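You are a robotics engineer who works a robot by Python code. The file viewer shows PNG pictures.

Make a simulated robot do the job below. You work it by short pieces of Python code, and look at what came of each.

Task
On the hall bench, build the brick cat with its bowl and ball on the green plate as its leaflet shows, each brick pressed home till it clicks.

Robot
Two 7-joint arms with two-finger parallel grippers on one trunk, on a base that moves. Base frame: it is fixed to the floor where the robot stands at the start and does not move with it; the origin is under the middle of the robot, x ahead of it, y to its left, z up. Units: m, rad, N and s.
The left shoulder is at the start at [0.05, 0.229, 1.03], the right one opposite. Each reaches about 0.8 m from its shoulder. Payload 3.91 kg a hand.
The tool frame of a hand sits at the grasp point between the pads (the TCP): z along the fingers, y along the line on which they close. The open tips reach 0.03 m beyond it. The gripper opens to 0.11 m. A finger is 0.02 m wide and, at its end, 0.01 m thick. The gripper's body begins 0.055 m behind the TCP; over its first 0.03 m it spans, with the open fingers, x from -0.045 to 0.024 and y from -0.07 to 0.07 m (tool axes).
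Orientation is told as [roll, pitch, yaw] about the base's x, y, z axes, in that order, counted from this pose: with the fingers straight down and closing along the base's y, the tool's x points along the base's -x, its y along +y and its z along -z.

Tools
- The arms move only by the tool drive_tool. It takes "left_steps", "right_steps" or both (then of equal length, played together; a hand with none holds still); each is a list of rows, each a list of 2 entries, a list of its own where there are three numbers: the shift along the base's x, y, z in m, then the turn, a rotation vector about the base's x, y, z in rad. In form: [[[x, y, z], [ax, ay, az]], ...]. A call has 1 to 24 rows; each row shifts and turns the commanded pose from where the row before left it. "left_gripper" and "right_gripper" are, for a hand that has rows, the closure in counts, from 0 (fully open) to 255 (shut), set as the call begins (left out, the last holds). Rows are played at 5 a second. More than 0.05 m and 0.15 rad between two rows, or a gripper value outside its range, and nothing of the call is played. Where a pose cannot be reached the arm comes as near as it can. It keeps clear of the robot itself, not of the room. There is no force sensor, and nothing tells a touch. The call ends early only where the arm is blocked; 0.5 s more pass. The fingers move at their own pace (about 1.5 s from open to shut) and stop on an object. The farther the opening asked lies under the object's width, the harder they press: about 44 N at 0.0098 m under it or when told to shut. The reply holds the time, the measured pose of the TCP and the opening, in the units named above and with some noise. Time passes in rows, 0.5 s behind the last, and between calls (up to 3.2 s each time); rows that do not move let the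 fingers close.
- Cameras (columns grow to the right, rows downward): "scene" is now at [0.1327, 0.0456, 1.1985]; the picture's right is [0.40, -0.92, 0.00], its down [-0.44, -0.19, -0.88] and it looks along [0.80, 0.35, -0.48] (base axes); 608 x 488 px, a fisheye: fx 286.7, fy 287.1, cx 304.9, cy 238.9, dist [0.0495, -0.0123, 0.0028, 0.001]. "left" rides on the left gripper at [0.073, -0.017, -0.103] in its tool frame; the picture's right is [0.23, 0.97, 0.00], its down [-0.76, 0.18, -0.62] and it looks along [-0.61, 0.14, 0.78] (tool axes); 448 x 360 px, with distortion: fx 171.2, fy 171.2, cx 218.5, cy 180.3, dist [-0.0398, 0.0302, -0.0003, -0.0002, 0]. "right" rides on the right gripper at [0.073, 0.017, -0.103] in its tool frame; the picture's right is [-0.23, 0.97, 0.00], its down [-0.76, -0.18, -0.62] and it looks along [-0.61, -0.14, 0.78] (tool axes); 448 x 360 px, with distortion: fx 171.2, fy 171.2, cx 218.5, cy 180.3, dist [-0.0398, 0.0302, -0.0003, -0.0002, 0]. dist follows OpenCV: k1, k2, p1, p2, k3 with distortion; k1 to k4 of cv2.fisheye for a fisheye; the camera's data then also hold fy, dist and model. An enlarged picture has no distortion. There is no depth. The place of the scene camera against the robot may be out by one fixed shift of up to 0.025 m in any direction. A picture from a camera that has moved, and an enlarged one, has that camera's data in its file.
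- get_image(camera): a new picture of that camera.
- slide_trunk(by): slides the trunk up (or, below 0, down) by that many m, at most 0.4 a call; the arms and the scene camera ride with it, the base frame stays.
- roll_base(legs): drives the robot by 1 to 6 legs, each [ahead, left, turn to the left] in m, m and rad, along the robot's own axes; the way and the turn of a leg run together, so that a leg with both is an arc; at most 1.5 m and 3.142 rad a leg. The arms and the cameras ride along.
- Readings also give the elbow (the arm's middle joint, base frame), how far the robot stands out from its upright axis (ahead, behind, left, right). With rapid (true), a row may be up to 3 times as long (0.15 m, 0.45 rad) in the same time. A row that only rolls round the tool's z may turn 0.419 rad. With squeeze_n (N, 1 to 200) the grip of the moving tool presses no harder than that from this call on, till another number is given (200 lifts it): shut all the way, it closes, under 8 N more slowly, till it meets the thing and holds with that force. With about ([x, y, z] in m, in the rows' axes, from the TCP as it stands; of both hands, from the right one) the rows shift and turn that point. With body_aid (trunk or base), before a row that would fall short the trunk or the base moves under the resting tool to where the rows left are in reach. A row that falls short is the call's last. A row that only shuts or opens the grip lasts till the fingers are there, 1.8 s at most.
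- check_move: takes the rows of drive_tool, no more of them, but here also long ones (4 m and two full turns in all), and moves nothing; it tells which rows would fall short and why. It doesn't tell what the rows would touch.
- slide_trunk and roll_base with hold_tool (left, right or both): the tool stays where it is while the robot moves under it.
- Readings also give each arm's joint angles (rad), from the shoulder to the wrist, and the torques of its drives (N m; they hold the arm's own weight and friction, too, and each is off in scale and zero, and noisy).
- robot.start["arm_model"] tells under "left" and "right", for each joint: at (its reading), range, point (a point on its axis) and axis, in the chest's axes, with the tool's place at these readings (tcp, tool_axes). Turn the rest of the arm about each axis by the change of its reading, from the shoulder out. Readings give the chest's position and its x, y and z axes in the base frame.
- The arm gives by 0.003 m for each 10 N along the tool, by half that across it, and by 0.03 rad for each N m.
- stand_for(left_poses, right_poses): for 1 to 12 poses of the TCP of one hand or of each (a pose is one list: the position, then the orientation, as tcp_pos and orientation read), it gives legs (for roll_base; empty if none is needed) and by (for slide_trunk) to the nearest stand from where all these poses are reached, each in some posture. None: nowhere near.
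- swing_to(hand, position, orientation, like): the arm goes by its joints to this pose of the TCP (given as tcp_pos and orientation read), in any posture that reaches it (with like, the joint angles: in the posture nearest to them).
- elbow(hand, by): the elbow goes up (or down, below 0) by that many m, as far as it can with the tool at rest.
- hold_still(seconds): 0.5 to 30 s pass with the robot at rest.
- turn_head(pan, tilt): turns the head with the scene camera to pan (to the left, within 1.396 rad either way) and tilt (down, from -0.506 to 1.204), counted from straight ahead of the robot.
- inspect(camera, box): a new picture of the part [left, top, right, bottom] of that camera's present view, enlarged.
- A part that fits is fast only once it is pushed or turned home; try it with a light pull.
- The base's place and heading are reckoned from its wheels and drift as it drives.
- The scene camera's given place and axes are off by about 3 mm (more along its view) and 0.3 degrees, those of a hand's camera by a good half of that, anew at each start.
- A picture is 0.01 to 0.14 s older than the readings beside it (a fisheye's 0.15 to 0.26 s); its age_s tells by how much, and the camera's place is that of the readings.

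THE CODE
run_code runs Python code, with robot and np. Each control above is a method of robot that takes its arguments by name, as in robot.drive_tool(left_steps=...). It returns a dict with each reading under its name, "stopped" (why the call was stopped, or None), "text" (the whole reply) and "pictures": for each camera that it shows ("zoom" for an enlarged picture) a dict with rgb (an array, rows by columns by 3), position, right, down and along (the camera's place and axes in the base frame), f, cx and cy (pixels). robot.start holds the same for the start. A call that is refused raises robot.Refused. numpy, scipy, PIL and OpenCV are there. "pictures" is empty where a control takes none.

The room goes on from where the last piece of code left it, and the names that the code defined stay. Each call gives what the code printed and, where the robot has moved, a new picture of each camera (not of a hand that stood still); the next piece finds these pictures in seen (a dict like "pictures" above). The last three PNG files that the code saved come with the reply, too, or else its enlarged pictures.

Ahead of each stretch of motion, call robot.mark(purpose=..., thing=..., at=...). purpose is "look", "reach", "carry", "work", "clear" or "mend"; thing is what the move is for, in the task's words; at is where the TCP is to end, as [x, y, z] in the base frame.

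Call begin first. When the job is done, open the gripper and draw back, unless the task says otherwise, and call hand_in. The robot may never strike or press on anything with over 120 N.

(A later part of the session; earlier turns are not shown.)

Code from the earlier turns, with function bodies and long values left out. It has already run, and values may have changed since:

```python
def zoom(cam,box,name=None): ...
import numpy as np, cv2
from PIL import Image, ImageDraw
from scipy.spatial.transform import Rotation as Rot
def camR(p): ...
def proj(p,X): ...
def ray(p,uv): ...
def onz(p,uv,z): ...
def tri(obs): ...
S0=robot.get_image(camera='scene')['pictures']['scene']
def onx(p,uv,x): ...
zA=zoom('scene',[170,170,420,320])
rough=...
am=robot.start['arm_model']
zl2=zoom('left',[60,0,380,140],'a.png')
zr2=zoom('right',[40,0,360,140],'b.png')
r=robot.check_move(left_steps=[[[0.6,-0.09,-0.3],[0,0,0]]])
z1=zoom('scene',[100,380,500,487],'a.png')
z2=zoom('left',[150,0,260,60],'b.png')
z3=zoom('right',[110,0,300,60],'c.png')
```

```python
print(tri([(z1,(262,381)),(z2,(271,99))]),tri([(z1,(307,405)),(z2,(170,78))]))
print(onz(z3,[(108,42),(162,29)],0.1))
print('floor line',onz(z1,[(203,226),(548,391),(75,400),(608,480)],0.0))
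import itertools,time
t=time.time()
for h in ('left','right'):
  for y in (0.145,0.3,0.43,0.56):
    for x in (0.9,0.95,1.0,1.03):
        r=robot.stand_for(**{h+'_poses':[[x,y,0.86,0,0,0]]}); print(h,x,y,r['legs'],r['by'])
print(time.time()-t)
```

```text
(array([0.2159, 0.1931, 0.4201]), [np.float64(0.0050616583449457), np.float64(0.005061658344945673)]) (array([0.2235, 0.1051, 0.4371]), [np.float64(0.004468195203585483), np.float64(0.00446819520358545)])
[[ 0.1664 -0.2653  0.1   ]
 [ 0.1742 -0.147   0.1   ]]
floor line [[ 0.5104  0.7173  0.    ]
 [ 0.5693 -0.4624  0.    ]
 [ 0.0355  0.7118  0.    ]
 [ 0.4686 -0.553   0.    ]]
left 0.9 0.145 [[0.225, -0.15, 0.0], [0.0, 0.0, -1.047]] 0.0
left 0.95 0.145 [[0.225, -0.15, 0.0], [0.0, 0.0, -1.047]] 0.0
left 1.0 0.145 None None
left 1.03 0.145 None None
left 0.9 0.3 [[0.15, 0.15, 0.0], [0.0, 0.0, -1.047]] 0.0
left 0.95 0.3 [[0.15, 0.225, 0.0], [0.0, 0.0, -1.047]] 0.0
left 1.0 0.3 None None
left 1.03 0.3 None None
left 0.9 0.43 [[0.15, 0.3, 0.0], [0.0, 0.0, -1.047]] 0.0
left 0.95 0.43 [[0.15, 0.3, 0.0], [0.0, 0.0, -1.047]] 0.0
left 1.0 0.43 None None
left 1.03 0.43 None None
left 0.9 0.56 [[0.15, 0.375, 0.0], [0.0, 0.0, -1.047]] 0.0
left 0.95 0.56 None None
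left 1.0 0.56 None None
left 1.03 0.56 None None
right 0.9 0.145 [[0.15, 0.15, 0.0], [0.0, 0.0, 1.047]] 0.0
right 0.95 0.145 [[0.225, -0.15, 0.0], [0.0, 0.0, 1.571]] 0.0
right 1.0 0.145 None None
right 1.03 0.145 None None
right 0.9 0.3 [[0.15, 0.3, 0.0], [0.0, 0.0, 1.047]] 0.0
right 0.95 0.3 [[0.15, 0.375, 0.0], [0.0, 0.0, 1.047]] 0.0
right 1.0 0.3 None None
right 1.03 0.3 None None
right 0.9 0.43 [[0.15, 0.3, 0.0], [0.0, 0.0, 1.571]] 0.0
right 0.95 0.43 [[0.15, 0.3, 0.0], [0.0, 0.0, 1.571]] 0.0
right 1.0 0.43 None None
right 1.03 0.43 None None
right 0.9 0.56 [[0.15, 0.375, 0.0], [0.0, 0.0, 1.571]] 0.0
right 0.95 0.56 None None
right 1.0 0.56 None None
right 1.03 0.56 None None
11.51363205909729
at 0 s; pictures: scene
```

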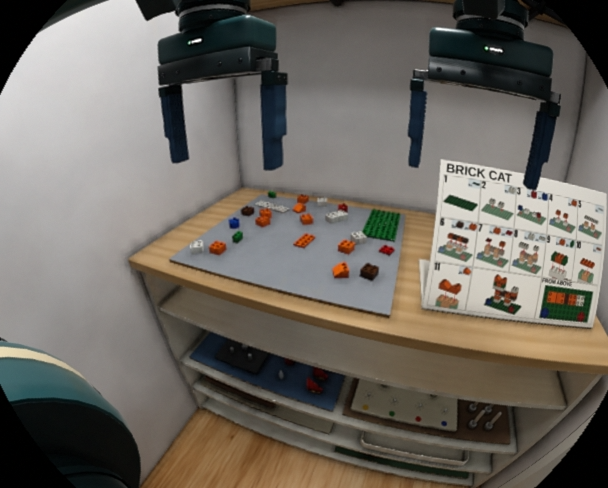

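```python
lib2 = r'''
from scipy.ndimage import map_coordinates, gaussian_filter
from scipy.optimize import minimize
DIM=dict(p=0.016,gap=0.0002,hb=0.0192,hp=0.0064,rs=0.0048,ri=0.003,hs=0.004)
def model(kind,D=None,step=0.001):
    """edge samples in brick frame (origin bottom centre, x long). returns P,T,N1,N2,W (visible if either normal faces the camera)"""
    D=D or DIM
    nx,ny,hk,shape={'22':(2,2,'hb','box'),'24':(4,2,'hb','box'),'12':(1,2,'hb','box'),'p22':(2,2,'hp','box'),'p24':(4,2,'hp','box'),'p28':(8,2,'hp','box'),'base':(12,6,'hp','box'),'round':(2,2,'hb','round'),'slope':(2,2,'hb','slope')}[kind]
    h=D[hk]; a=nx*D['p']/2-D['gap']/2; b=ny*D['p']/2-D['gap']/2
    P=[];T=[];N1=[];N2=[];W=[]
    def seg(p,q,n1,n2,w=1.):
        p=np.array(p,float);q=np.array(q,float);L=np.linalg.norm(q-p);n=max(2,int(L/step))
        for s in (np.arange(n)+.5)/n: P.append(p+(q-p)*s);T.append((q-p)/L);N1.append(n1);N2.append(n2);W.append(w)
    def circ(c,r,n1,side,w=1.):
        n=max(12,int(2*np.pi*r/step))
        for t in np.arange(n)*2*np.pi/n:
            u=np.array([np.cos(t),np.sin(t),0]);P.append(np.array(c)+r*u);T.append([-u[1],u[0],0])
            N1.append(u if n1 is None else n1);N2.append(u if side else n1);W.append(w)
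    Z=(0,0,1)
    if shape=='box':
        C=[(a,b),(-a,b),(-a,-b),(a,-b)];NN=[(0,1,0),(-1,0,0),(0,-1,0),(1,0,0)]
        for i in range(4):
            p,q=C[i],C[(i+1)%4]
            seg((*p,h),(*q,h),Z,NN[i]);seg((*p,0),(*q,0),NN[i],NN[i]);seg((*p,0),(*p,h),NN[i],NN[i-1])
    elif shape=='round':
        circ((0,0,h),a,Z,True);circ((0,0,0),a,None,True)
    else:  # slope: high side at -x, falls toward +x
        lip=D.get('lip',0.004); ns=np.array([h-lip,0,a]);ns=ns/np.linalg.norm(ns)
        for s in (1,-1):
            n=(0,s,0)
            seg((-a,s*b,h),(0,s*b,h),Z,n);seg((0,s*b,h),(a,s*b,lip),ns,n);seg((a,s*b,lip),(a,s*b,0),(1,0,0),n)
            seg((-a,s*b,0),(a,s*b,0),n,n);seg((-a,s*b,0),(-a,s*b,h),n,(-1,0,0))
        seg((-a,-b,h),(-a,b,h),Z,(-1,0,0));seg((-a,-b,0),(-a,b,0),(-1,0,0),(-1,0,0));seg((0,-b,h),(0,b,h),Z,ns,.5)
        seg((a,-b,lip),(a,b,lip),ns,(1,0,0));seg((a,-b,0),(a,b,0),(1,0,0),(1,0,0))
    for i in range(nx):
        for j in range(ny):
            x=(i-(nx-1)/2)*D['p'];y=(j-(ny-1)/2)*D['p']
            if shape=='slope' and x>0: continue
            circ((x,y,h+D['hs']),D['rs'],Z,False,.7);circ((x,y,h+D['hs']),D['ri'],Z,False,1.);circ((x,y,h),D['rs'],None,True,.5)
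    return [np.array(v,float) for v in (P,T,N1,N2,W)]
MOD={}
def M(kind):
    if kind not in MOD: MOD[kind]=model(kind)
    return MOD[kind]
def Rz(a): return Rot.from_rotvec([0,0,a]).as_matrix()
def grads(p,sig):
    key=('g',sig)
    if key not in p:
        im=np.sqrt(p['rgb'].astype(np.float32)+6)
        im=cv2.GaussianBlur(im,(0,0),sig)
        p[key]=(cv2.Sobel(im,cv2.CV_32F,1,0,ksize=3)/8*sig,cv2.Sobel(im,cv2.CV_32F,0,1,ksize=3)/8*sig)
    return p[key]
def vis_pts(p,m,R,t):
    P,T,N1,N2,W=m; X=P@R.T+t; v=(p['position']-X)@R
    ok=((N1*v).sum(1)>0)|((N2*v).sum(1)>0)
    return X[ok],T[ok]@R.T,W[ok]
def samp(im,uv):
    return cv2.remap(im,uv[None,:,0].astype(np.float32),uv[None,:,1].astype(np.float32),cv2.INTER_LINEAR,borderMode=cv2.BORDER_CONSTANT)[0]
def score(p,m,R,t,sig):
    X,T,W=vis_pts(p,m,R,t); uv=proj(p,X); d=proj(p,X+T*1e-4)-uv; L=np.linalg.norm(d,axis=1)+1e-12; d/=L[:,None]
    gx,gy=grads(p,sig); a=samp(gx,uv); b=samp(gy,uv)
    gn=np.linalg.norm(-a*d[:,1:2]+b*d[:,0:1],axis=1); gt=np.linalg.norm(a*d[:,0:1]+b*d[:,1:2],axis=1)
    if 'mask' in p: W=W*samp(p['mask'],uv)
    return (W*(np.tanh(gn/0.8)-0.5*np.tanh(gt/0.8))).sum()/len(m[0])*2
def draw(p,items,scale=1,col=(0,255,255)):
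    im=p['rgb'].copy()
    if scale!=1: im=cv2.resize(im,None,fx=scale,fy=scale,interpolation=cv2.INTER_CUBIC)
    for m,R,t in items:
        X,_,_=vis_pts(p,m,R,t); uv=(proj(p,X)+.5)*scale-.5
        for u,v in np.round(uv).astype(int):
            if 0<=u<im.shape[1] and 0<=v<im.shape[0]: im[v,u]=col
    return im
def nm(f,x0,steps,it=400):
    x0=np.array(x0,float);steps=np.array(steps,float);n=len(x0)
    r=minimize(lambda u:-f(x0+u*steps),np.zeros(n),method='Nelder-Mead',options=dict(initial_simplex=np.vstack([np.zeros(n),np.eye(n)]),xatol=.02,fatol=1e-5,maxfev=it))
    return x0+r.x*steps,-r.fun
def fit_flat(ps,kind,xy,z,yaws,rng=0.004,sigs=(2.,1.),freez=False,st=0.002):
    m=M(kind); ps=ps if isinstance(ps,list) else [ps]
    f=lambda q,s: sum(score(p,m,Rz(q[2]),np.array([q[0],q[1],q[3] if len(q)>3 else z]),s) for p in ps)
    g=np.arange(-rng,rng+1e-9,st); c=[(f((xy[0]+i,xy[1]+j,a),sigs[0]),xy[0]+i,xy[1]+j,a) for a in yaws for i in g for j in g]
    c.sort(reverse=True); best=None
    for cc in c[:4]:
        q=list(cc[1:])
        for s in sigs: q,v=nm(lambda q:f(q,s),q,[.0007,.0007,.04])
        if best is None or v>best[1]: best=(q,v)
    q,v=best
    if freez: q,v=nm(lambda q:f(q,sigs[-1]),[*q,z],[.0005,.0005,.02,.0005],800)
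    return q,v
def save(im,name): Image.fromarray(im).save(name)
'''
open('lib2.py','w').write(lib2); exec(lib2)
KIND=dict(W1='22',O1='22',G1='12',BL='round',B1='22',O2='22',O3='22',P8='p28',G2='12',O4='22',S1='slope',W2='22',O5='22',RD='round',W4='24',P4='p24',W3='22',O6='22',RP='p22',S2='slope',B2='22')
ZS=0.829
SC={};ZP={};tiles=[]
t=time.time()
for k,uv in rough.items():
    X=onz(zA,uv,ZS+(0.0105 if k in('P8','P4','RP') else 0.0232))[0]
    u=proj(S0,X-[0,0,.01])[0]
    p=zoom('scene',[u[0]-40,u[1]-40,u[0]+40,u[1]+40]); ZP[k]=p
    kd=KIND[k]; span={'slope':360,'12':180,'24':180,'p24':180,'p28':180}.get(kd,90)
    q,v=fit_flat(p,kd,X[:2],ZS,np.radians(np.arange(0,span,10 if kd!='p28' else 5)),rng=0.009 if kd in('slope','24','p28','p24') else 0.006,st=0.003,sigs=(2.5,1.2))
    SC[k]=q; print(k,q[:2],round(np.degrees(q[2]),1),round(v,3))
    im=draw(p,[(M(kd),Rz(q[2]),np.array([q[0],q[1],ZS]))]); c=proj(p,[q[0],q[1],ZS+.01])[0].astype(int)
    w=130 if kd=='p28' else 90
    tiles.append(cv2.resize(im[c[1]-w:c[1]+w,c[0]-w:c[0]+w],(200,200)))
print(time.time()-t)
while len(tiles)%6: tiles.append(np.zeros_like(tiles[0]))
save(np.vstack([np.hstack(tiles[i:i+6]) for i in range(0,len(tiles),6)]),'a.png')
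```

```text
W1 [0.584  0.5503] 37.7 0.85
O1 [0.6047 0.496 ] 1.2 1.052
G1 [0.6743 0.4823] 96.2 1.032
BL [0.7409 0.5428] -17.9 0.895
B1 [0.8356 0.5578] -2.4 0.896
O2 [0.7879 0.4712] 73.2 0.986
O3 [0.8399 0.4927] 46.9 0.864
P8 [0.9123 0.5124] 79.3 0.861
G2 [1.0023 0.5625] 159.6 0.875
O4 [1.0055 0.4374] -0.8 0.855
S1 [0.9236 0.4142] 155.7 0.888
W2 [1.0059 0.3646] 19.1 0.816
O5 [0.8521 0.357 ] 40.1 1.01
RD [0.9784 0.2809] 51.0 0.739
W4 [0.9075 0.2806] 144.9 0.868
P4 [0.7406 0.3139] 175.4 1.051
W3 [0.7996 0.1832] 40.8 0.923
O6 [0.7419 0.1997] 78.3 1.075
RP [0.7788 0.1018] 74.4 1.044
S2 [0.6377 0.1822] 115.9 1.013
B2 [0.657  0.1211] 77.7 1.089
44.7557852268219
at 0 s; pictures: a.png
```

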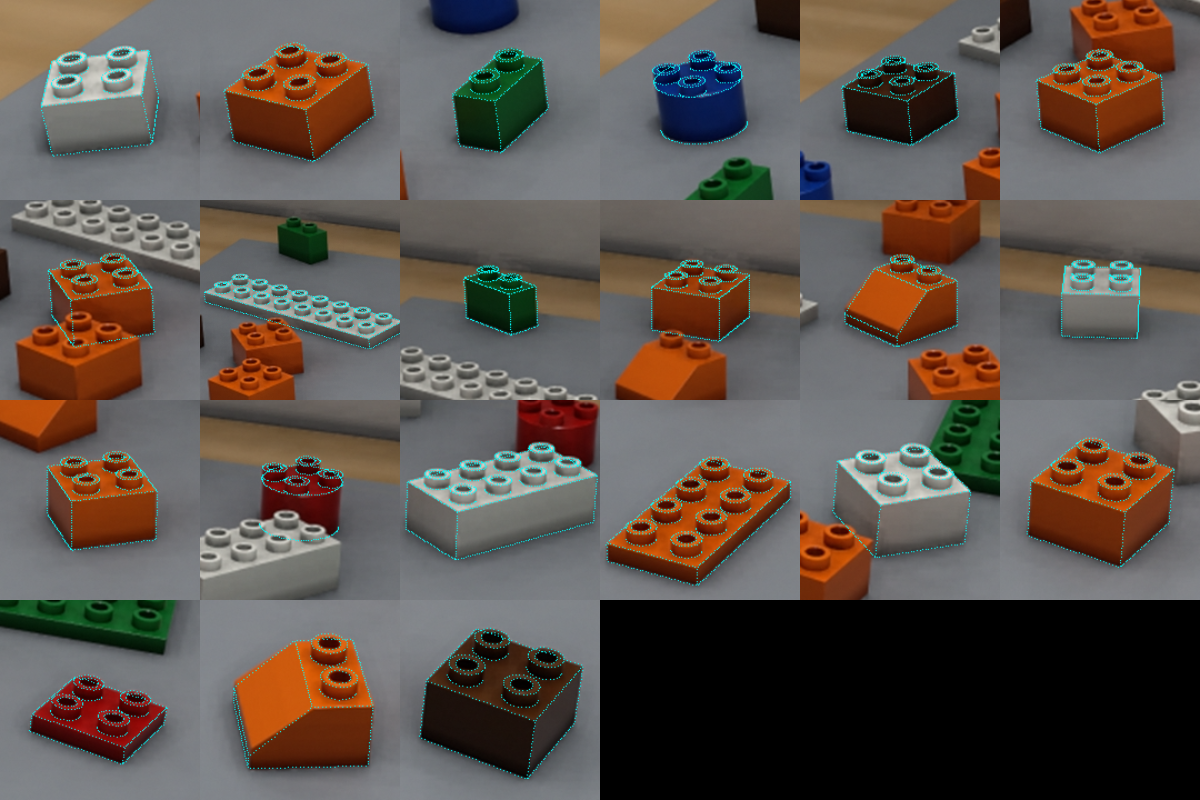

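```python
def fit_dims(p,kd,q,z,names,sig=1.0):
    def f(v):
        D=dict(DIM); D.update(zip(names,v[3:]))
        m=model(kd,D,step=0.0012)
        return score(p,m,Rz(v[2]),np.array([v[0],v[1],z]),sig)
    v,s=nm(f,[*q[:3]]+[DIM.get(n,0.004) for n in names],[.0003,.0003,.01]+[.0003]*len(names),700)
    return v,s
for k in ('B2','O6','O1'):
    v,s=fit_dims(ZP[k],'22',SC[k],ZS,['hb','hs','rs','ri','gap']); print(k,v[3:]*1000,s)
for k in ('RP','P4'):
    v,s=fit_dims(ZP[k],KIND[k],SC[k],ZS,['hp','hs','rs','ri']); print(k,v[3:]*1000,s)
v,s=fit_dims(ZP['S2'],'slope',SC['S2'],ZS,['lip']); print(v[3:]*1000)
zp=zoom('scene',[344,185,424,265])
P=onz(zp,ray(zp,[(0,0)])[:,:2]*0+proj(zp,[[0.93,0.145,0.84]]),0.84)
q,v=fit_flat(zp,'base',(0.93,0.143),ZS,np.radians([1,2,3]),rng=0.008,freez=True); print(q,np.degrees(q[2]),v)
SC['PL']=q
save(draw(zp,[(M('base'),Rz(q[2]),np.array([q[0],q[1],q[3]]))],2)[300:1000,200:1000],'a.png')
```

```text
B2 [18.9801  4.2983  4.582   3.064   0.173 ] 1.1095768110724251
O6 [18.9557  4.198   4.5718  3.0628  0.2694] 1.093080184556679
O1 [18.9835  4.1554  4.5688  3.0578  0.3464] 1.0759773001010111
RP [6.1389 4.2696 4.5653 3.0606] 1.0609045495402882
P4 [6.2053 4.1369 4.546  3.2468] 1.078706584151571
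[6.6795]
[0.923  0.1399 0.035  0.829 ] 2.0026724003853476 0.6414584654525275
at 0 s; pictures: a.png
```

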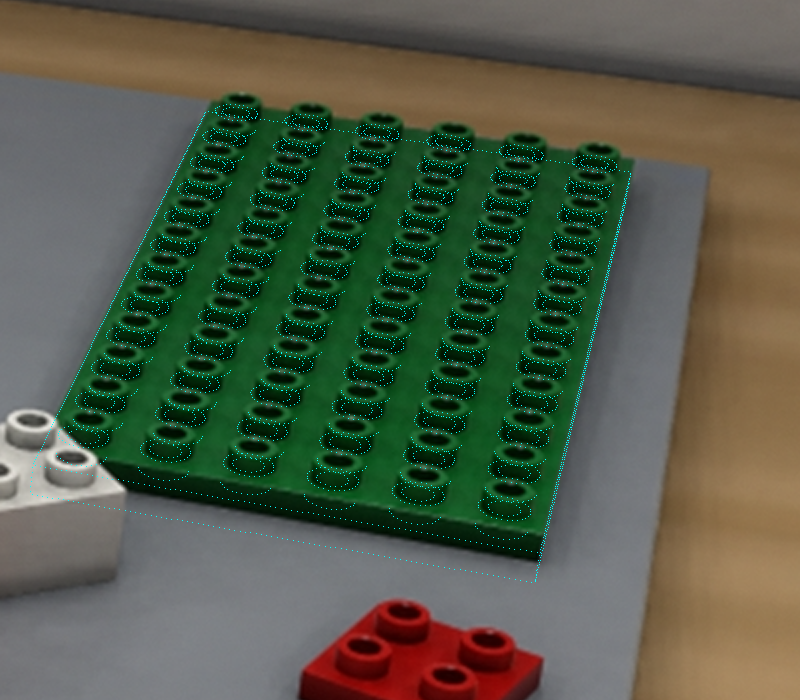

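```python
DIM.update(hs=0.0045,rs=0.0047,ri=0.0031,lip=0.0064); MOD.clear()
q,v=fit_flat(zp,'base',(0.932,0.144),ZS,np.radians([2]),rng=0.002,sigs=(1.5,1.),freez=True); print(q,np.degrees(q[2]),v)
SC['PL']=q
save(draw(zp,[(M('base'),Rz(q[2]),np.array([q[0],q[1],q[3]]))],2)[300:1000,200:1000],'a.png')
lib3=r'''
R0=np.diag([-1.,1,-1])
def Rtool(rpy): return Rot.from_euler('xyz',rpy).as_matrix()@R0
def rodr(a,t):
    K=np.array([[0,-a[2],a[1]],[a[2],0,-a[0]],[-a[1],a[0],0]]); return np.eye(3)+np.sin(t)*K+(1-np.cos(t))*K@K
class Arm:
    def __init__(s,m):
        s.at=np.array(m['at']);s.rng=np.array(m['range']);s.pt=np.array(m['point']);s.ax=np.array(m['axis']);s.ax/=np.linalg.norm(s.ax,axis=1)[:,None]
        s.tcp=np.array(m['tcp']);s.R=np.array(m['tool_axes']).T
    def fk(s,q):
        R=np.eye(3);t=np.zeros(3);P=[];A=[]
        for i in range(7):
            P.append(R@s.pt[i]+t);A.append(R@s.ax[i])
            Ri=rodr(s.ax[i],q[i]-s.at[i]); t=t+R@(s.pt[i]-Ri@s.pt[i]);R=R@Ri
        return R@s.tcp+t,R@s.R,np.array(P),np.array(A)
    def jac(s,q):
        p,R,P,A=s.fk(q); return np.vstack([np.cross(A,p-P).T,A.T])
    def ik(s,p,R,q0,it=60,mg=0.05,pull=0.0):
        q=np.array(q0,float);mid=s.rng.mean(1);hw=(s.rng[:,1]-s.rng[:,0])/2
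        for i in range(it):
            pp,RR,P,A=s.fk(q); e=np.r_[p-pp,0.3*Rot.from_matrix(R@RR.T).as_rotvec()]
            if np.linalg.norm(e)<1e-4 and (pull==0 or i>25): break
            J=np.vstack([np.cross(A,pp-P).T,0.3*A.T]); Ji=J.T@np.linalg.inv(J@J.T+1e-4*np.eye(6))
            dq=Ji@e
            if pull and i<25: dq+=(np.eye(7)-Ji@J)@(-pull*((q-mid)/hw)**3)
            dq*=min(1,0.3/np.abs(dq).max()); q=np.clip(q+dq,s.rng[:,0]+mg,s.rng[:,1]-mg)
        return q,np.linalg.norm(e)
'''
open('lib3.py','w').write(lib3); exec(lib3)
AL=Arm(am['left']);AR=Arm(am['right'])
p,R,P,A=AL.fk(np.zeros(7)); print(p,R,P,A,sep='\n')
for q4 in (0.035,0.1,0.2,0.3,0.5,0.7,1.0):
    p,R,P,A=AL.fk([0,0,0,q4,0,0,0]); print(q4,np.linalg.norm(P[5]-P[1]))
```

```text
[0.9296 0.1401 0.0342 0.8292] 1.9582352813523238 0.8881472711887715
[ 0.05   0.229 -0.8  ]
[[-1.      0.0001 -0.0001]
 [ 0.0001  1.     -0.    ]
 [ 0.0001 -0.     -1.    ]]
[[ 0.05    0.1646  0.    ]
 [ 0.05    0.229   0.    ]
 [ 0.05    0.229  -0.093 ]
 [ 0.07    0.2291 -0.31  ]
 [ 0.05    0.229  -0.4061]
 [ 0.05    0.229  -0.61  ]
 [ 0.05    0.229  -0.665 ]]
[[ 0.     -1.      0.    ]
 [ 1.      0.     -0.    ]
 [-0.     -0.0001  1.    ]
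 [ 0.     -1.     -0.0001]
 [ 0.     -0.      1.    ]
 [-0.0001 -1.      0.    ]
 [ 0.0001  0.      1.    ]]
0.035 0.6106079432780476
0.1 0.6112368697064624
0.2 0.6109441997632032
0.3 0.6091248972863619
0.5 0.6009284063365834
0.7 0.586729362660043
1.0 0.5545027215590781
at 0 s; pictures: a.png
```

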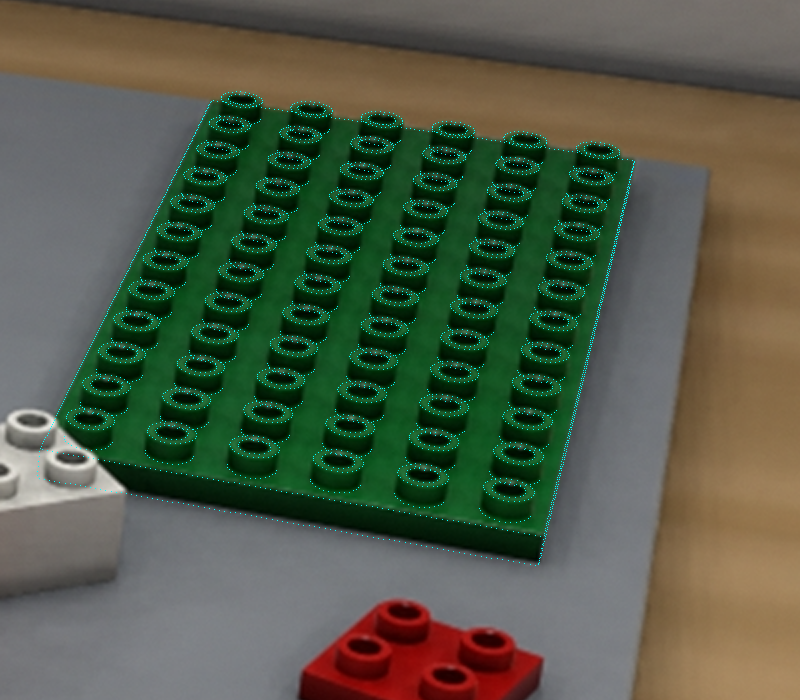

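```python
for i in range(4):
    r=robot.get_image(camera='left'); p=r['pictures']['left']
    print(r.keys() if i==0 else '',p['position'],p['along'],r.get('left_tcp_pos'),r.get('time'))
OFF=np.array([-0.009,-0.002,-0.0065])
zl=zoom('left',[140,150,215,225]); zr=zoom('right',[255,140,330,215])
for k,ps in (('B2',[zl,zr]),('B2',[zl]),('S2',[zl]),('RP',[zr])):
    q,v=fit_flat(ps,KIND[k],SC[k][:2]+OFF[:2],ZS+OFF[2],[SC[k][2]],sigs=(1.5,1.),freez=len(ps)>1); print(k,q,q[:2]-SC[k][:2],np.degrees(q[2]-SC[k][2]),v)
def plate_xy(c,r,PL):  # column 0 nearest the robot, row 0 on the +y side
    return PL[:2]+(Rz(PL[2])@np.array([(c-5.5)*.016,(2.5-r)*.016,0]))[:2]
PL=np.array(SC['PL'][:3]); PL[:2]+=OFF[:2]
ZM=ZS+OFF[2]
tg={}
for k in KIND:
    a=np.degrees(SC[k][2]); per={'22':90,'round':90,'p22':90}.get(KIND[k],180)
    a=(a-2+per/2)%per-per/2+2
    if k=='S2': a=115.9
    tg[k]=(*(SC[k][:2]+OFF[:2]),ZM+0.036,a)
tg['ball']=(*plate_xy(9.5,4.5,PL),ZM+.043,2); tg['bowl']=(*plate_xy(.5,4.5,PL),ZM+.043,2); tg['tail']=(*plate_xy(8.5,1.5,PL),ZM+.17,2); tg['ear']=(*plate_xy(3.5,1.5,PL),ZM+.2,2)
qL=np.array(robot.start['left_joint angles'])
def test_stand(xb,yb,hd,zc=1.03,verbose=True):
    Rb=Rz(np.radians(hd)); q0,_=AL.ik(np.array([0.25,0.45,0.1]),Rtool([0,0,np.radians(-hd)]),qL,pull=0.1)
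    for k,(x,y,z,a) in tg.items():
        p=Rb.T@(np.array([x,y,z])-[xb,yb,zc]); q,e=AL.ik(p,Rb.T@Rtool([0,0,np.radians(a)]),q0,pull=0.1,it=150)
        P=AL.fk(q)[2]; print(k,round(a),'d',round(np.linalg.norm(P[5]-P[1]),3),'e',round(e,4),q.round(2),(Rb@P[3]+[xb,yb,zc]).round(2))
test_stand(0.217,0.32,-74)
```

```text
dict_keys(['stopped', 'text', 'taken', 'pictures']) [0.2717 0.218  1.265 ] [ 0.6066  0.1416 -0.7823] None None
 [0.2717 0.218  1.265 ] [ 0.6066  0.1416 -0.7823] None None
 [0.2717 0.218  1.265 ] [ 0.6066  0.1416 -0.7823] None None
 [0.2717 0.218  1.265 ] [ 0.6066  0.1416 -0.7823] None None
B2 [0.648  0.1194 1.3555 0.8249] [-0.009  -0.0016] -0.039832255928619685 1.8581371356878607
B2 [0.6483 0.1185 1.3534] [-0.0087 -0.0026] -0.15862657473520247 1.0554145089301914
S2 [0.6298 0.1802 2.0179] [-0.0079 -0.002 ] -0.3025187342806027 1.0666744547932592
RP [0.7727 0.1    1.2967] [-0.0061 -0.0018] -0.12285189581702316 0.9973645703633085
W1 38 d 0.297 e 0.4514 [ 2.28  2.52 -0.45  2.26  2.74 -1.96  1.82] [0.58 0.58 0.88]
O1 1 d 0.241 e 0.313 [ 2.13  2.52 -0.92  2.46  2.07 -1.96  0.87] [0.58 0.59 0.91]
G1 -84 d 0.241 e 0.2123 [ 1.98  2.52 -1.32  2.46  1.59 -1.96 -0.72] [0.58 0.6  0.94]
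BL -18 d 0.316 e 0.2117 [ 1.97  2.52 -1.33  2.19  1.43 -1.96  0.15] [0.58 0.6  0.94]
B1 -2 d 0.433 e 0.0671 [ 1.75  2.52 -1.46  1.7   1.44 -1.79  0.29] [0.58 0.62 0.99]
O2 -17 d 0.351 e 0.0651 [ 1.89  2.52 -1.47  2.05  1.42 -1.92  0.35] [0.58 0.61 0.96]
O3 47 d 0.41 e 0.0267 [ 1.35  2.52 -1.55  1.8   1.73 -1.44  1.33] [0.58 0.61 1.08]
P8 79 d 0.485 e 0.0 [ 1.27  2.37 -1.56  1.44  1.81 -1.41  1.72] [0.62 0.59 1.09]
G2 -20 d 0.588 e 0.0 [ 1.49  2.03 -1.5   0.69  1.6  -1.59 -0.4 ] [0.69 0.53 1.04]
O4 -1 d 0.555 e 0.0 [ 1.23  1.98 -1.44  1.    1.78 -1.5   0.3 ] [0.71 0.51 1.07]
S1 -24 d 0.47 e 0.0 [ 1.24  2.22 -1.46  1.52  1.78 -1.43  0.16] [0.66 0.56 1.09]
W2 19 d 0.547 e 0.0 [ 1.03  1.89 -1.27  1.06  1.82 -1.46  0.8 ] [0.72 0.48 1.08]
O5 40 d 0.393 e 0.0 [ 1.08  2.3  -1.38  1.88  1.83 -1.3   1.56] [0.64 0.56 1.12]
RD -39 d 0.522 e 0.0 [ 0.9   1.83 -1.09  1.23  1.78 -1.46  0.04] [0.73 0.46 1.08]
W4 -35 d 0.451 e 0.0 [ 0.98  2.01 -1.2   1.61  1.81 -1.38  0.31] [0.7 0.5 1.1]
P4 -5 d 0.282 e 0.0 [ 1.12  2.38 -1.33  2.31  1.76 -1.29  1.15] [0.62 0.58 1.13]
W3 41 d 0.373 e 0.0 [ 0.58  1.98 -0.8   1.96  1.82 -1.28  2.09] [0.72 0.46 1.13]
O6 -12 d 0.314 e 0.0 [ 0.78  2.02 -0.94  2.19  1.77 -1.3   1.34] [0.7  0.49 1.12]
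RP -16 d 0.397 e 0.0 [ 0.35  1.55 -0.27  1.86  1.57 -1.65  1.32] [0.75 0.4  1.03]
S2 116 d 0.241 e 0.1249 [-0.15  2.52 -0.51  2.46  2.81 -0.4   2.95] [0.65 0.34 1.27]
B2 -12 d 0.293 e 0.0 [-0.01  1.81 -0.04  2.27  1.73 -1.37  1.76] [0.75 0.4  1.1 ]
ball 2 d 0.581 e 0.0 [-0.96  2.    0.48  0.76  2.12 -1.41  0.76] [0.75 0.29 1.09]
bowl 2 d 0.455 e 0.0 [ 0.49  1.47 -0.33  1.59  1.49 -1.74  1.38] [0.76 0.39 1.01]
tail 2 d 0.568 e 0.0 [-0.4   1.97  0.29  0.89  1.94 -1.69  0.8 ] [0.74 0.35 1.14]
ear 2 d 0.507 e 0.0 [ 0.06  1.99  0.01  1.31  1.96 -1.73  1.09] [0.73 0.4  1.16]
at 0 s; pictures: 100_zoom.png, 101_zoom.png
```

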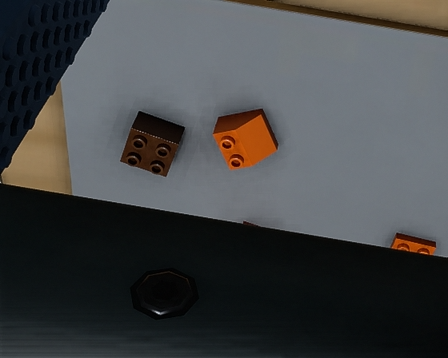

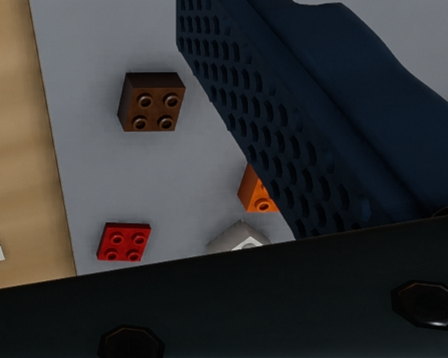

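```python
lib4=r'''
def swivel_ik(p,R,n=72):
    """left arm, chest frame, analytic. returns array of q (both shoulder branches, both wrist branches)"""
    S=np.array([0.05,0.229,0]); Wp=p-R[:,2]*0.19; v=Wp-S; d=np.linalg.norm(v)
    e=np.array([0.02,0,-0.31]); f=np.array([-0.02,0,-0.30]); le,lf=np.linalg.norm(e),np.linalg.norm(f)
    c=(d*d-le*le-lf*lf)/(2*le*lf)
    if abs(c)>1: return np.zeros((0,7)),np.zeros((0,3))
    q4=np.arccos(c)+np.arctan2(.02,.31)+np.arctan2(.02,.30)
    R4=rodr([0,-1,0],q4); w0=e+R4@f
    Ra=Rot.align_vectors([v/d],[w0/d])[0].as_matrix()
    Rs=Rot.from_rotvec(np.outer(np.arange(n)*2*np.pi/n,v/d)).as_matrix()@Ra
    out=[];el=[]
    for Rsh in Rs:
        u=-Rsh[:,2]
        for b in (0,1):
            q2=np.arcsin(np.clip(u[1],-1,1)); 
            if b: q2=np.pi-q2
            c2=np.cos(q2); q1=np.arctan2(u[0]/c2,-u[2]/c2)
            if q1<-2.2: q1+=2*np.pi
            Rr=(rodr([0,-1,0],q1)@rodr([1,0,0],q2)).T@Rsh; q3=np.arctan2(Rr[1,0],Rr[0,0])
            Rw=(Rsh@R4).T@R@R0
            a,bb,cc=Rot.from_matrix(Rw).as_euler('ZYZ')
            for (q5,q6,q7) in ((a,-bb,cc),(a+np.pi,bb,cc+np.pi)):
                wr=lambda x:(x+np.pi)%(2*np.pi)-np.pi
                out.append([q1,q2,q3,q4,wr(q5),q6,wr(q7)]); el.append(S+Rsh@e)
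    return np.array(out),np.array(el)
'''
exec(lib4)
import warnings; warnings.filterwarnings('ignore')
def margins(xb,yb,hd,zc,tg,n=36,verbose=False):
    Rb=Rz(np.radians(hd)); res={}
    for k,(x,y,z,a) in tg.items():
        p=Rb.T@(np.array([x,y,z])-[xb,yb,zc]); R=Rb.T@Rtool([0,0,np.radians(a)])
        Q,E=swivel_ik(p,R,n)
        if len(Q)==0: res[k]=-9; continue
        mg=np.minimum(Q-AL.rng[:,0],AL.rng[:,1]-Q); mg[:,3]=np.minimum(Q[:,3]-0.3,AL.rng[3,1]-Q[:,3]); m=mg.min(1)
        m[E[:,2]+zc<0.95]=-9
        i=m.argmax(); res[k]=m[i]
        if verbose:
            i1=np.where((Q[:,1]>np.pi/2),m,-9).argmax(); i2=np.where((Q[:,1]<np.pi/2),m,-9).argmax()
            print(k.ljust(4),round(m[i1],2),Q[i1].round(2),(Rb@E[i1]+[xb,yb,zc]).round(2),'|',round(m[i2],2),Q[i2].round(2),(Rb@E[i2]+[xb,yb,zc]).round(2))
    return res
Q,E=swivel_ik(*AL.fk(qL)[:2],360); print(Q[np.abs(Q-qL).sum(1).argmin()],qL)
for hd in (-60,-74,-86):
  for zc in (1.1,1.17,1.24):
    for ys in (0.30,0.36):
      xs=0.455; o=Rz(np.radians(hd))@[0.05,0.229,0]
      r=margins(xs-o[0],ys-o[1],hd,zc,tg); s=sorted(r,key=r.get)[:5]
      print(hd,zc,ys,[(k,round(float(r[k]),2)) for k in s])
```

```text
[-0.1915  2.4732  0.7825  1.6838  2.524  -1.7754  0.6863] [-0.194  2.471  0.787  1.684  2.522 -1.777  0.689]
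-60 1.1 0.3 [('S2', -0.03), ('O1', 0.07), ('B2', 0.15), ('W1', 0.19), ('P4', 0.2)]
-60 1.1 0.36 [('O1', -0.09), ('W1', 0.01), ('G1', 0.07), ('S2', 0.1), ('P4', 0.21)]
-60 1.17 0.3 [('G2', -0.05), ('S2', 0.06), ('O1', 0.15), ('B2', 0.23), ('W1', 0.27)]
-60 1.17 0.36 [('O1', 0.01), ('W1', 0.1), ('G1', 0.16), ('S2', 0.18), ('ball', 0.24)]
-60 1.24 0.3 [('G2', -9.0), ('S2', 0.21), ('O1', 0.29), ('ball', 0.31), ('O4', 0.36)]
-60 1.24 0.36 [('ball', -9.0), ('G2', 0.11), ('O1', 0.17), ('W1', 0.24), ('G1', 0.3)]
-74 1.1 0.3 [('S2', -0.03), ('O1', 0.07), ('B2', 0.15), ('W1', 0.19), ('P4', 0.2)]
-74 1.1 0.36 [('O1', -0.09), ('W1', 0.01), ('G1', 0.07), ('S2', 0.1), ('P4', 0.21)]
-74 1.17 0.3 [('G2', -0.05), ('S2', 0.06), ('O1', 0.15), ('B2', 0.23), ('W1', 0.27)]
-74 1.17 0.36 [('O1', 0.01), ('W1', 0.1), ('G1', 0.16), ('S2', 0.18), ('ball', 0.24)]
-74 1.24 0.3 [('G2', -9.0), ('W1', 0.12), ('S2', 0.21), ('O1', 0.29), ('ball', 0.31)]
-74 1.24 0.36 [('ball', -9.0), ('G2', 0.11), ('O1', 0.17), ('W1', 0.24), ('G1', 0.3)]
-86 1.1 0.3 [('S2', -0.03), ('O1', 0.07), ('B2', 0.15), ('W1', 0.19), ('P4', 0.2)]
-86 1.1 0.36 [('O1', -0.09), ('W1', 0.01), ('G1', 0.07), ('S2', 0.1), ('P4', 0.21)]
-86 1.17 0.3 [('G2', -0.05), ('S2', 0.06), ('O1', 0.15), ('B2', 0.23), ('W1', 0.27)]
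-86 1.17 0.36 [('O1', 0.01), ('W1', 0.1), ('G1', 0.16), ('S2', 0.18), ('ball', 0.24)]
-86 1.24 0.3 [('G2', -9.0), ('S2', 0.21), ('O1', 0.29), ('ball', 0.31), ('O4', 0.36)]
-86 1.24 0.36 [('ball', -9.0), ('W1', -0.06), ('G2', 0.11), ('O1', 0.17), ('G1', 0.3)]
at 0 s; pictures: none, as the robot has not moved
```

```python
SEQ=[('W3',2.5,1.5,0.0064),('W2',6.5,1.5,0.0064),('RD',9.5,4.5,0.0064),('BL',.5,4.5,0.0064),('O6',2.5,1.5,.0256),('O5',6.5,1.5,.0256),('P8',4.5,1.5,.0448),
('O2',2.5,1.5,.0512),('B2',4.5,1.5,.0512),('O3',6.5,1.5,.0512),('B1',8.5,1.5,.0512),('O4',8.5,1.5,.0704),('RP',2.5,1.5,.0704),('W1',8.5,1.5,.0896),('W4',2.5,1.5,.0768),
('O1',2.5,1.5,.096),('G2',4,1.5,.096),('G1',1,1.5,.096),('P4',2.5,1.5,.1152),('S1',3.5,1.5,.1216),('S2',1.5,1.5,.1216)]
def emul(xb,yb,hd,zc,poses):
    Rb=Rz(np.radians(hd)); p0=np.array([0.345,0.2345,1.162]); y0=0; rows=[]
    for (x,y,z,a) in poses:
        p=Rb.T@np.array([x-xb,y-yb,z-zc])+[-0.002,-0.001,1.03]; yy=np.radians(a-hd)
        rows.append([list(p-p0),[0,0,float(yy-y0)]]); p0=p;y0=yy
    return robot.check_move(left_steps=rows)
def test_seq(xb,yb,hd,zc,ks):
    for k,c,r,h in SEQ:
        if ks and k not in ks: continue
        x,y,z,a=tg[k]; X,Y=plate_xy(c,r,PL)
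        poses=[(0.72,0.2,1.16,0),(0.87,0.15,0.98,2),(x,y,z+.05,a),(x,y,z,a),(x,y,z+.05,a),(X,Y,ZM+h+.08,2),(X,Y,ZM+h+.03,2)]
        t=emul(xb,yb,hd,zc,poses)['text']; print(k,t[:330])
t=time.time()
o=Rz(np.radians(-70))@[0.05,0.229,0]; print(0.455-o[0],0.33-o[1])
test_seq(0.455-o[0],0.33-o[1],-70,1.2,None); print(time.time()-t)
```

```text
0.22270938267374357 0.29866201821771726
W3 every row is in reach
W2 every row is in reach
RD every row is in reach
BL every row is in reach
O6 every row is in reach
O5 every row is in reach
P8 every row is in reach
O2 every row is in reach
B2 every row is in reach
O3 every row is in reach
B1 every row is in reach
O4 every row is in reach
RP every row is in reach
W1 left hand would fall short: row 4, 6, 7 (row 4: joint 3 at its end (1 is at the shoulder); short by 0.014 m and 0.0 rad; another posture of the arm reaches the last pose; with body_aid the robot looks for a place from which the rows are in reach)
W4 every row is in reach
O1 every row is in reach
G2 every row is in reach
G1 every row is in reach
P4 every row is in reach
S1 every row is in reach
S2 left hand would fall short: row 3, 4, 5, 6 (row 3: joint 7 at its end (1 is at the shoulder); short by 0.094 m and 0.733 rad; another posture of the arm reaches the last pose; with body_aid the robot looks for a place from which the rows are in reach)
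5.618131160736084
at 0 s; pictures: scene
```

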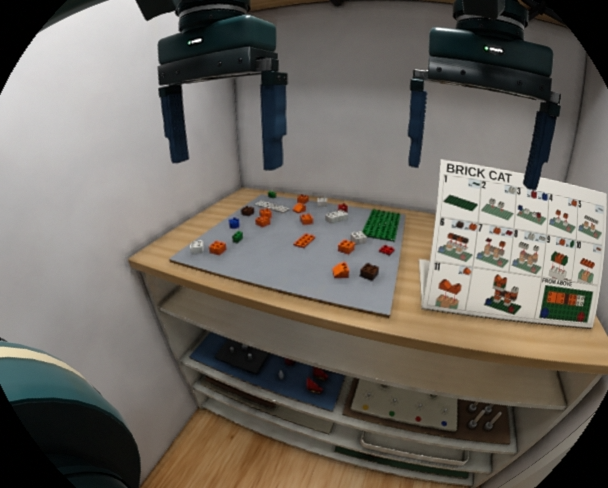

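```python
lib5=r'''
def counts(w): return int(round(np.clip(255*(1-w/0.11),0,255)))
def curve(pts,rad=0.04):
    pts=[np.array(p,float) for p in pts]; out=[pts[0]]
    for i in range(1,len(pts)-1):
        a,b,c=pts[i-1],pts[i],pts[i+1]; la,lc=np.linalg.norm(b-a),np.linalg.norm(c-b)
        ra=min(rad,la*(0.5 if i>1 else 0.8)); rc=min(rad,lc*(0.5 if i<len(pts)-2 else 0.8))
        p0=b+(a-b)/max(la,1e-9)*ra; p2=b+(c-b)/max(lc,1e-9)*rc
        for t in np.linspace(0,1,12): out.append((1-t)**2*p0+2*t*(1-t)*b+t*t*p2)
    out.append(pts[-1]); out=np.array(out); s=np.r_[0,np.cumsum(np.linalg.norm(np.diff(out,axis=0),axis=1))]
    return out,s
def prof(n,ramp=2.5):
    i=np.arange(n)+.5; v=np.minimum(1,np.minimum(i,n-i)/ramp); return np.r_[0,np.cumsum(v)]/v.sum()
def make_rows(pts,dyaw=0.,vmax=0.04,wmax=0.14,rad=0.04,turn=(0.,1.),nmin=2,tilt=None):
    C,s=curve(pts,rad); L=s[-1]
    for n in range(nmin,200):
        u=prof(n); P=np.array([np.interp(u*L,s,C[:,k]) for k in range(3)]).T if L>0 else np.repeat(C[:1],n+1,0)
        g=np.clip((u-turn[0])/(turn[1]-turn[0]),0,1); dP=np.diff(P,axis=0); dg=np.diff(g)
        if np.linalg.norm(dP,axis=1).max()<=vmax and np.abs(dg*dyaw).max()<=wmax: break
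    tl=np.zeros(2) if tilt is None else np.array(tilt)
    return [[[float(x) for x in d],[float(tl[0]*a),float(tl[1]*a),float(a*dyaw)]] for d,a in zip(dP,dg)]
class St: pass
def note(r):
    st.r=r; st.p=np.array(r['left_tcp_pos']); st.o=np.array(r['left_orientation']); st.q=np.array(r['left_joint angles']); st.tau=np.array(r['left_joint torques']); st.open=r['left_opening']
    st.log.append(dict(t=r['time'],cp=st.cp.copy(),cy=st.cy,p=st.p,o=st.o,q=st.q,tau=st.tau,open=st.open,chest=np.array(r['chest position'])))
def show():
    print('t %.1f'%st.r['time'],'cmd',st.cp,'%.2f'%np.degrees(st.cy),'| meas-cmd mm',((st.p-st.cp)*1000).round(1),'rpy',np.degrees(st.o).round(2),'open %.1f'%(st.open*1000),'q',st.q.round(2),'stop',st.r['stopped'])
def play(rows,grip=None,quiet=False,**kw):
    for i in range(0,len(rows),24):
        part=rows[i:i+24]; k=dict(kw)
        if grip is not None: k['left_gripper']=grip
        r=robot.drive_tool(left_steps=part,**k)
        st.cp=st.cp+np.sum([a[0] for a in part],0); st.cy+=sum(a[1][2] for a in part); note(r)
        if r['stopped']: print('STOPPED',r['text']); show(); raise RuntimeError('stopped')
    if not quiet: show()
    return r
def check(rows):
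    n=len(rows); k=int(np.ceil(n/24))
    rr=[[list(np.sum([a[0] for a in rows[i:i+k]],0)),list(np.sum([a[1] for a in rows[i:i+k]],0))] for i in range(0,n,k)]
    return robot.check_move(left_steps=rr)['text']
def go(pts,yaw=None,grip=None,chk=True,**kw):
    rows=make_rows([st.cp]+list(pts),0. if yaw is None else yaw-st.cy,**kw)
    if chk:
        t=check(rows)
        if 'every row is in reach' not in t: print(t); raise RuntimeError('reach')
    return play(rows,grip)
'''
open('lib5.py','w').write(lib5); exec(lib5)
st=St(); st.log=[]; st.cp=np.array([0.345,0.2345,1.1623]); st.cy=0.
robot.mark(purpose='reach',thing='white 2x2 brick (first leg), raising the trunk to working height',at=[0.25,0.45,1.16])
r=robot.slide_trunk(by=0.17); st.cp[2]+=0.17; note(r); show(); print(r['text'])
go([[0.25,0.45,1.16]],np.radians(70),grip=counts(0.05))
print(st.r['text'])
```

```text
t 2.6 cmd [0.345  0.2345 1.3323] 0.00 | meas-cmd mm [-1.1  1.  -0.9] rpy [ 0.   -0.06  0.06] open 110.2 q [-0.19  2.47  0.78  1.69  2.52 -1.78  0.69] stop None
time: 2.6
left_tcp_pos: [0.3439, 0.2355, 1.3314]
left_orientation: [0.0, -0.001, 0.001]
left_opening: 0.1102
left_joint angles: [-0.192, 2.471, 0.784, 1.686, 2.524, -1.777, 0.689]
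left_joint torques: [7.18, 4.56, 3.5, -4.15, 0.04, -0.11, -0.04]
left_elbow: [0.1108, 0.4113, 1.4441]
right_tcp_pos: [0.4171, -0.0039, 1.3318]
right_orientation: [-0.001, 0.0, -0.003]
right_opening: 0.11
right_joint angles: [2.203, 0.119, -1.417, 1.131, -1.052, 2.009, -1.96]
right_joint torques: [9.97, 2.86, 5.53, -2.76, -0.01, 0.12, -0.03]
right_elbow: [0.2974, -0.2454, 1.3834]
trunk travel left (down, up): [-0.42, 0.083]
robot x, y, heading: [-0.0023, -0.0009, 0.002]
stands out: [0.462, 0.295, 0.485, 0.312]
chest position: [0.0009, 0.0, 1.1988]
chest axes: [[1.0, 0.0, -0.0001], [0.0, 1.0, 0.0], [0.0001, 0.0, 1.0]]
head pan, tilt: [0.415, 0.497]
t 5.5 cmd [0.25 0.45 1.16] 70.00 | meas-cmd mm [-1.9  0.9 -0.2] rpy [-0.23  0.   70.13] open 50.5 q [ 0.78  2.14 -0.54  2.12  2.07 -1.62  1.43] stop None
time: 5.5
left_tcp_pos: [0.2481, 0.4509, 1.1598]
left_orientation: [-0.004, 0.0, 1.224]
left_opening: 0.0505
left_joint angles: [0.778, 2.138, -0.538, 2.122, 2.073, -1.618, 1.433]
left_joint torques: [1.31, 6.97, 4.74, -2.27, -0.07, -0.01, 0.02]
left_elbow: [-0.05, 0.4981, 1.3234]
right_tcp_pos: [0.4171, -0.0043, 1.3323]
right_orientation: [-0.001, 0.0, -0.003]
right_opening: 0.11
right_joint angles: [2.203, 0.117, -1.417, 1.129, -1.052, 2.009, -1.962]
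right_joint torques: [9.62, 3.03, 5.1, -2.47, -0.05, 0.02, 0.01]
right_elbow: [0.2984, -0.2468, 1.3849]
left joints allow a turn about the tool's z of: [4.538, -1.745]
trunk travel left (down, up): [-0.42, 0.083]
robot x, y, heading: [-0.0023, -0.0009, 0.002]
stands out: [0.461, 0.295, 0.562, 0.312]
chest position: [-0.0017, 0.0003, 1.2002]
chest axes: [[1.0, 0.0, 0.0001], [0.0, 1.0, 0.0], [-0.0001, 0.0, 1.0]]
head pan, tilt: [0.415, 0.497]
at 6 s; pictures: scene, right, left
```

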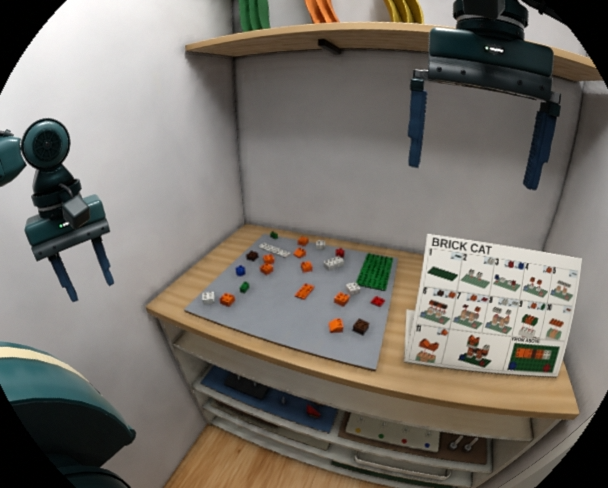

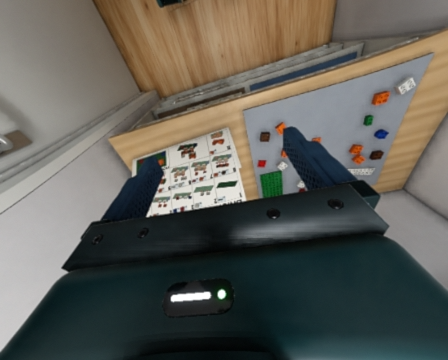

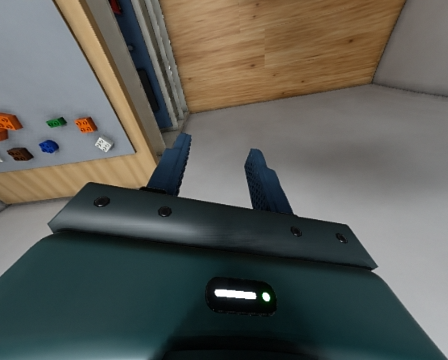

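```python
pl=seen['left'];pr=seen['right'];S1_=seen['scene']
for z in (0,0.15,0.4):
    print(z,onz(pl,[(170,0),(230,0),(280,0),(330,0),(380,0),(405,0)],z)[:,:2].round(3).tolist())
print('corners',onz(pl,[(372,84),(189,113),(405,0)],0))
print('bench corner',onz(pl,[(157,168),(100,60),(68,0)],0.819))
print('right cam floor',onz(pr,[(140,92),(93,0),(331,45),(336,0)],0))
print('right cam bench',onz(pr,[(108,139),(446,27),(260,90)],0.819))
a=zoom('right',[130,0,230,40],'a.png'); b=zoom('scene',[100,380,500,487],'b.png'); c=zoom('left',[160,0,420,60],'c.png')
```

```text
0 [[0.471, 0.171], [0.164, 0.206], [-0.09, 0.239], [-0.34, 0.276], [-0.581, 0.319], [-0.696, 0.343]]
0.15 [[0.443, 0.196], [0.173, 0.226], [-0.051, 0.255], [-0.271, 0.288], [-0.484, 0.326], [-0.585, 0.347]]
0.4 [[0.398, 0.237], [0.188, 0.261], [0.014, 0.283], [-0.157, 0.308], [-0.321, 0.338], [-0.4, 0.354]]
corners [[-0.7269  0.6942  0.    ]
 [ 0.501   0.7352  0.    ]
 [-0.6964  0.3429  0.    ]]
bench corner [[0.4699 0.6578 0.819 ]
 [0.4965 0.3732 0.819 ]
 [0.5011 0.2911 0.819 ]]
right cam floor [[ 0.4787 -0.6392  0.    ]
 [-0.0059 -0.6532  0.    ]
 [ 0.5154  0.7352  0.    ]
 [ 0.3137  0.7182  0.    ]]
right cam bench [[ 0.5242 -0.4749  0.819 ]
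 [ 0.464   0.5891  0.819 ]
 [ 0.4872  0.1167  0.819 ]]
at 6 s; pictures: a.png, b.png, c.png
```

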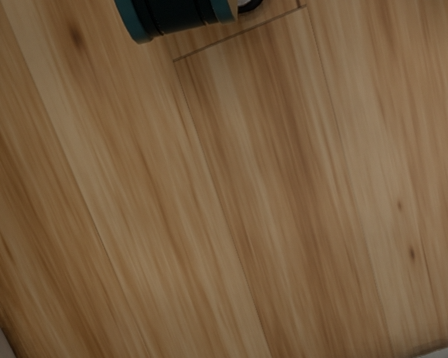

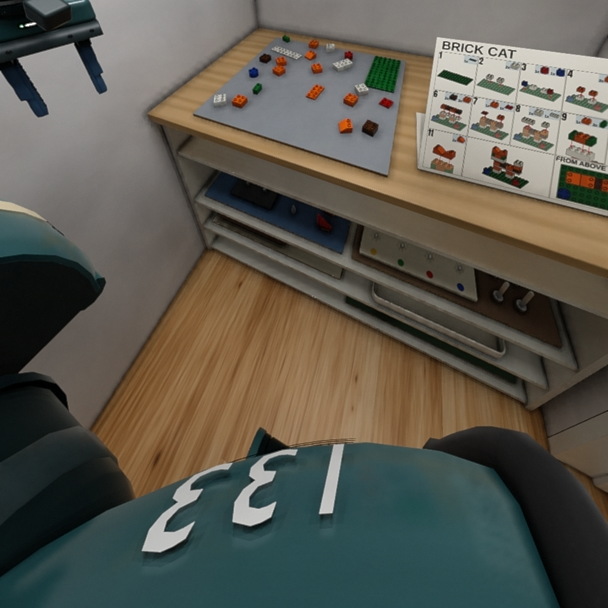

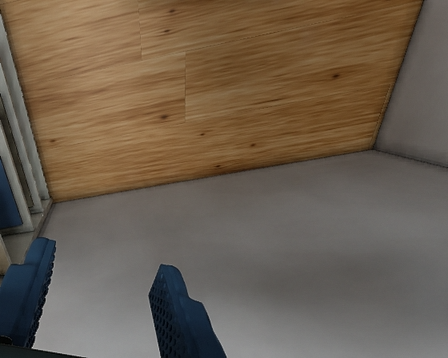

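```python
hd=np.radians(-70); d=Rz(hd).T@np.array([0.219+0.0023,0.30+0.0009,0])
robot.mark(purpose='reach',thing='white 2x2 brick: stand side-on at the bench so that plate and bricks are in reach',at=[0.728,0.219,1.16])
r=robot.roll_base(legs=[[0,0,float(hd-0.002)],[float(d[0]),float(d[1]),0]]); print(r['text'])
r=robot.turn_head(pan=0.95,tilt=0.75); print(r['text'])
```

```text
time: 12.0
left_tcp_pos: [0.7298, 0.2178, 1.1598]
left_orientation: [-0.003, 0.0, 0.001]
left_opening: 0.0505
left_joint angles: [0.777, 2.136, -0.536, 2.122, 2.073, -1.62, 1.433]
left_joint torques: [1.45, 7.28, 4.68, -2.13, -0.03, -0.04, 0.03]
left_elbow: [0.6708, 0.5113, 1.3245]
right_tcp_pos: [0.3591, -0.0971, 1.3324]
right_orientation: [0.001, 0.0, -1.221]
right_opening: 0.11
right_joint angles: [2.203, 0.117, -1.417, 1.129, -1.052, 2.009, -1.962]
right_joint torques: [9.26, 3.84, 5.23, -2.59, 0.0, 0.0, 0.0]
right_elbow: [0.0919, -0.0672, 1.3857]
trunk travel left (down, up): [-0.42, 0.083]
robot x, y, heading: [0.2185, 0.2993, -1.224]
stands out: [0.462, 0.295, 0.562, 0.312]
chest position: [0.2212, 0.2963, 1.2003]
chest axes: [[0.3423, -0.9396, -0.0004], [0.9396, 0.3423, 0.0002], [-0.0001, -0.0004, 1.0]]
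head pan, tilt: [0.415, 0.497]
time: 13.4
left_tcp_pos: [0.7301, 0.2167, 1.1601]
left_orientation: [-0.003, 0.0, 0.001]
left_opening: 0.0505
left_joint angles: [0.777, 2.136, -0.536, 2.122, 2.073, -1.62, 1.433]
left_joint torques: [1.78, 7.18, 4.43, -2.16, -0.01, -0.01, 0.01]
left_elbow: [0.6708, 0.5113, 1.3245]
right_tcp_pos: [0.3594, -0.0963, 1.3309]
right_orientation: [0.001, 0.0, -1.221]
right_opening: 0.11
right_joint angles: [2.203, 0.117, -1.417, 1.129, -1.052, 2.009, -1.962]
right_joint torques: [9.44, 3.37, 5.2, -2.52, -0.02, 0.0, 0.0]
right_elbow: [0.0949, -0.07, 1.3855]
trunk travel left (down, up): [-0.42, 0.083]
robot x, y, heading: [0.2187, 0.2996, -1.224]
stands out: [0.462, 0.295, 0.563, 0.312]
chest position: [0.2214, 0.2969, 1.1991]
chest axes: [[0.3424, -0.9396, 0.0], [0.9396, 0.3424, 0.0], [0.0, 0.0, 1.0]]
head pan, tilt: [0.951, 0.752]
at 13 s; pictures: scene, right, left
```

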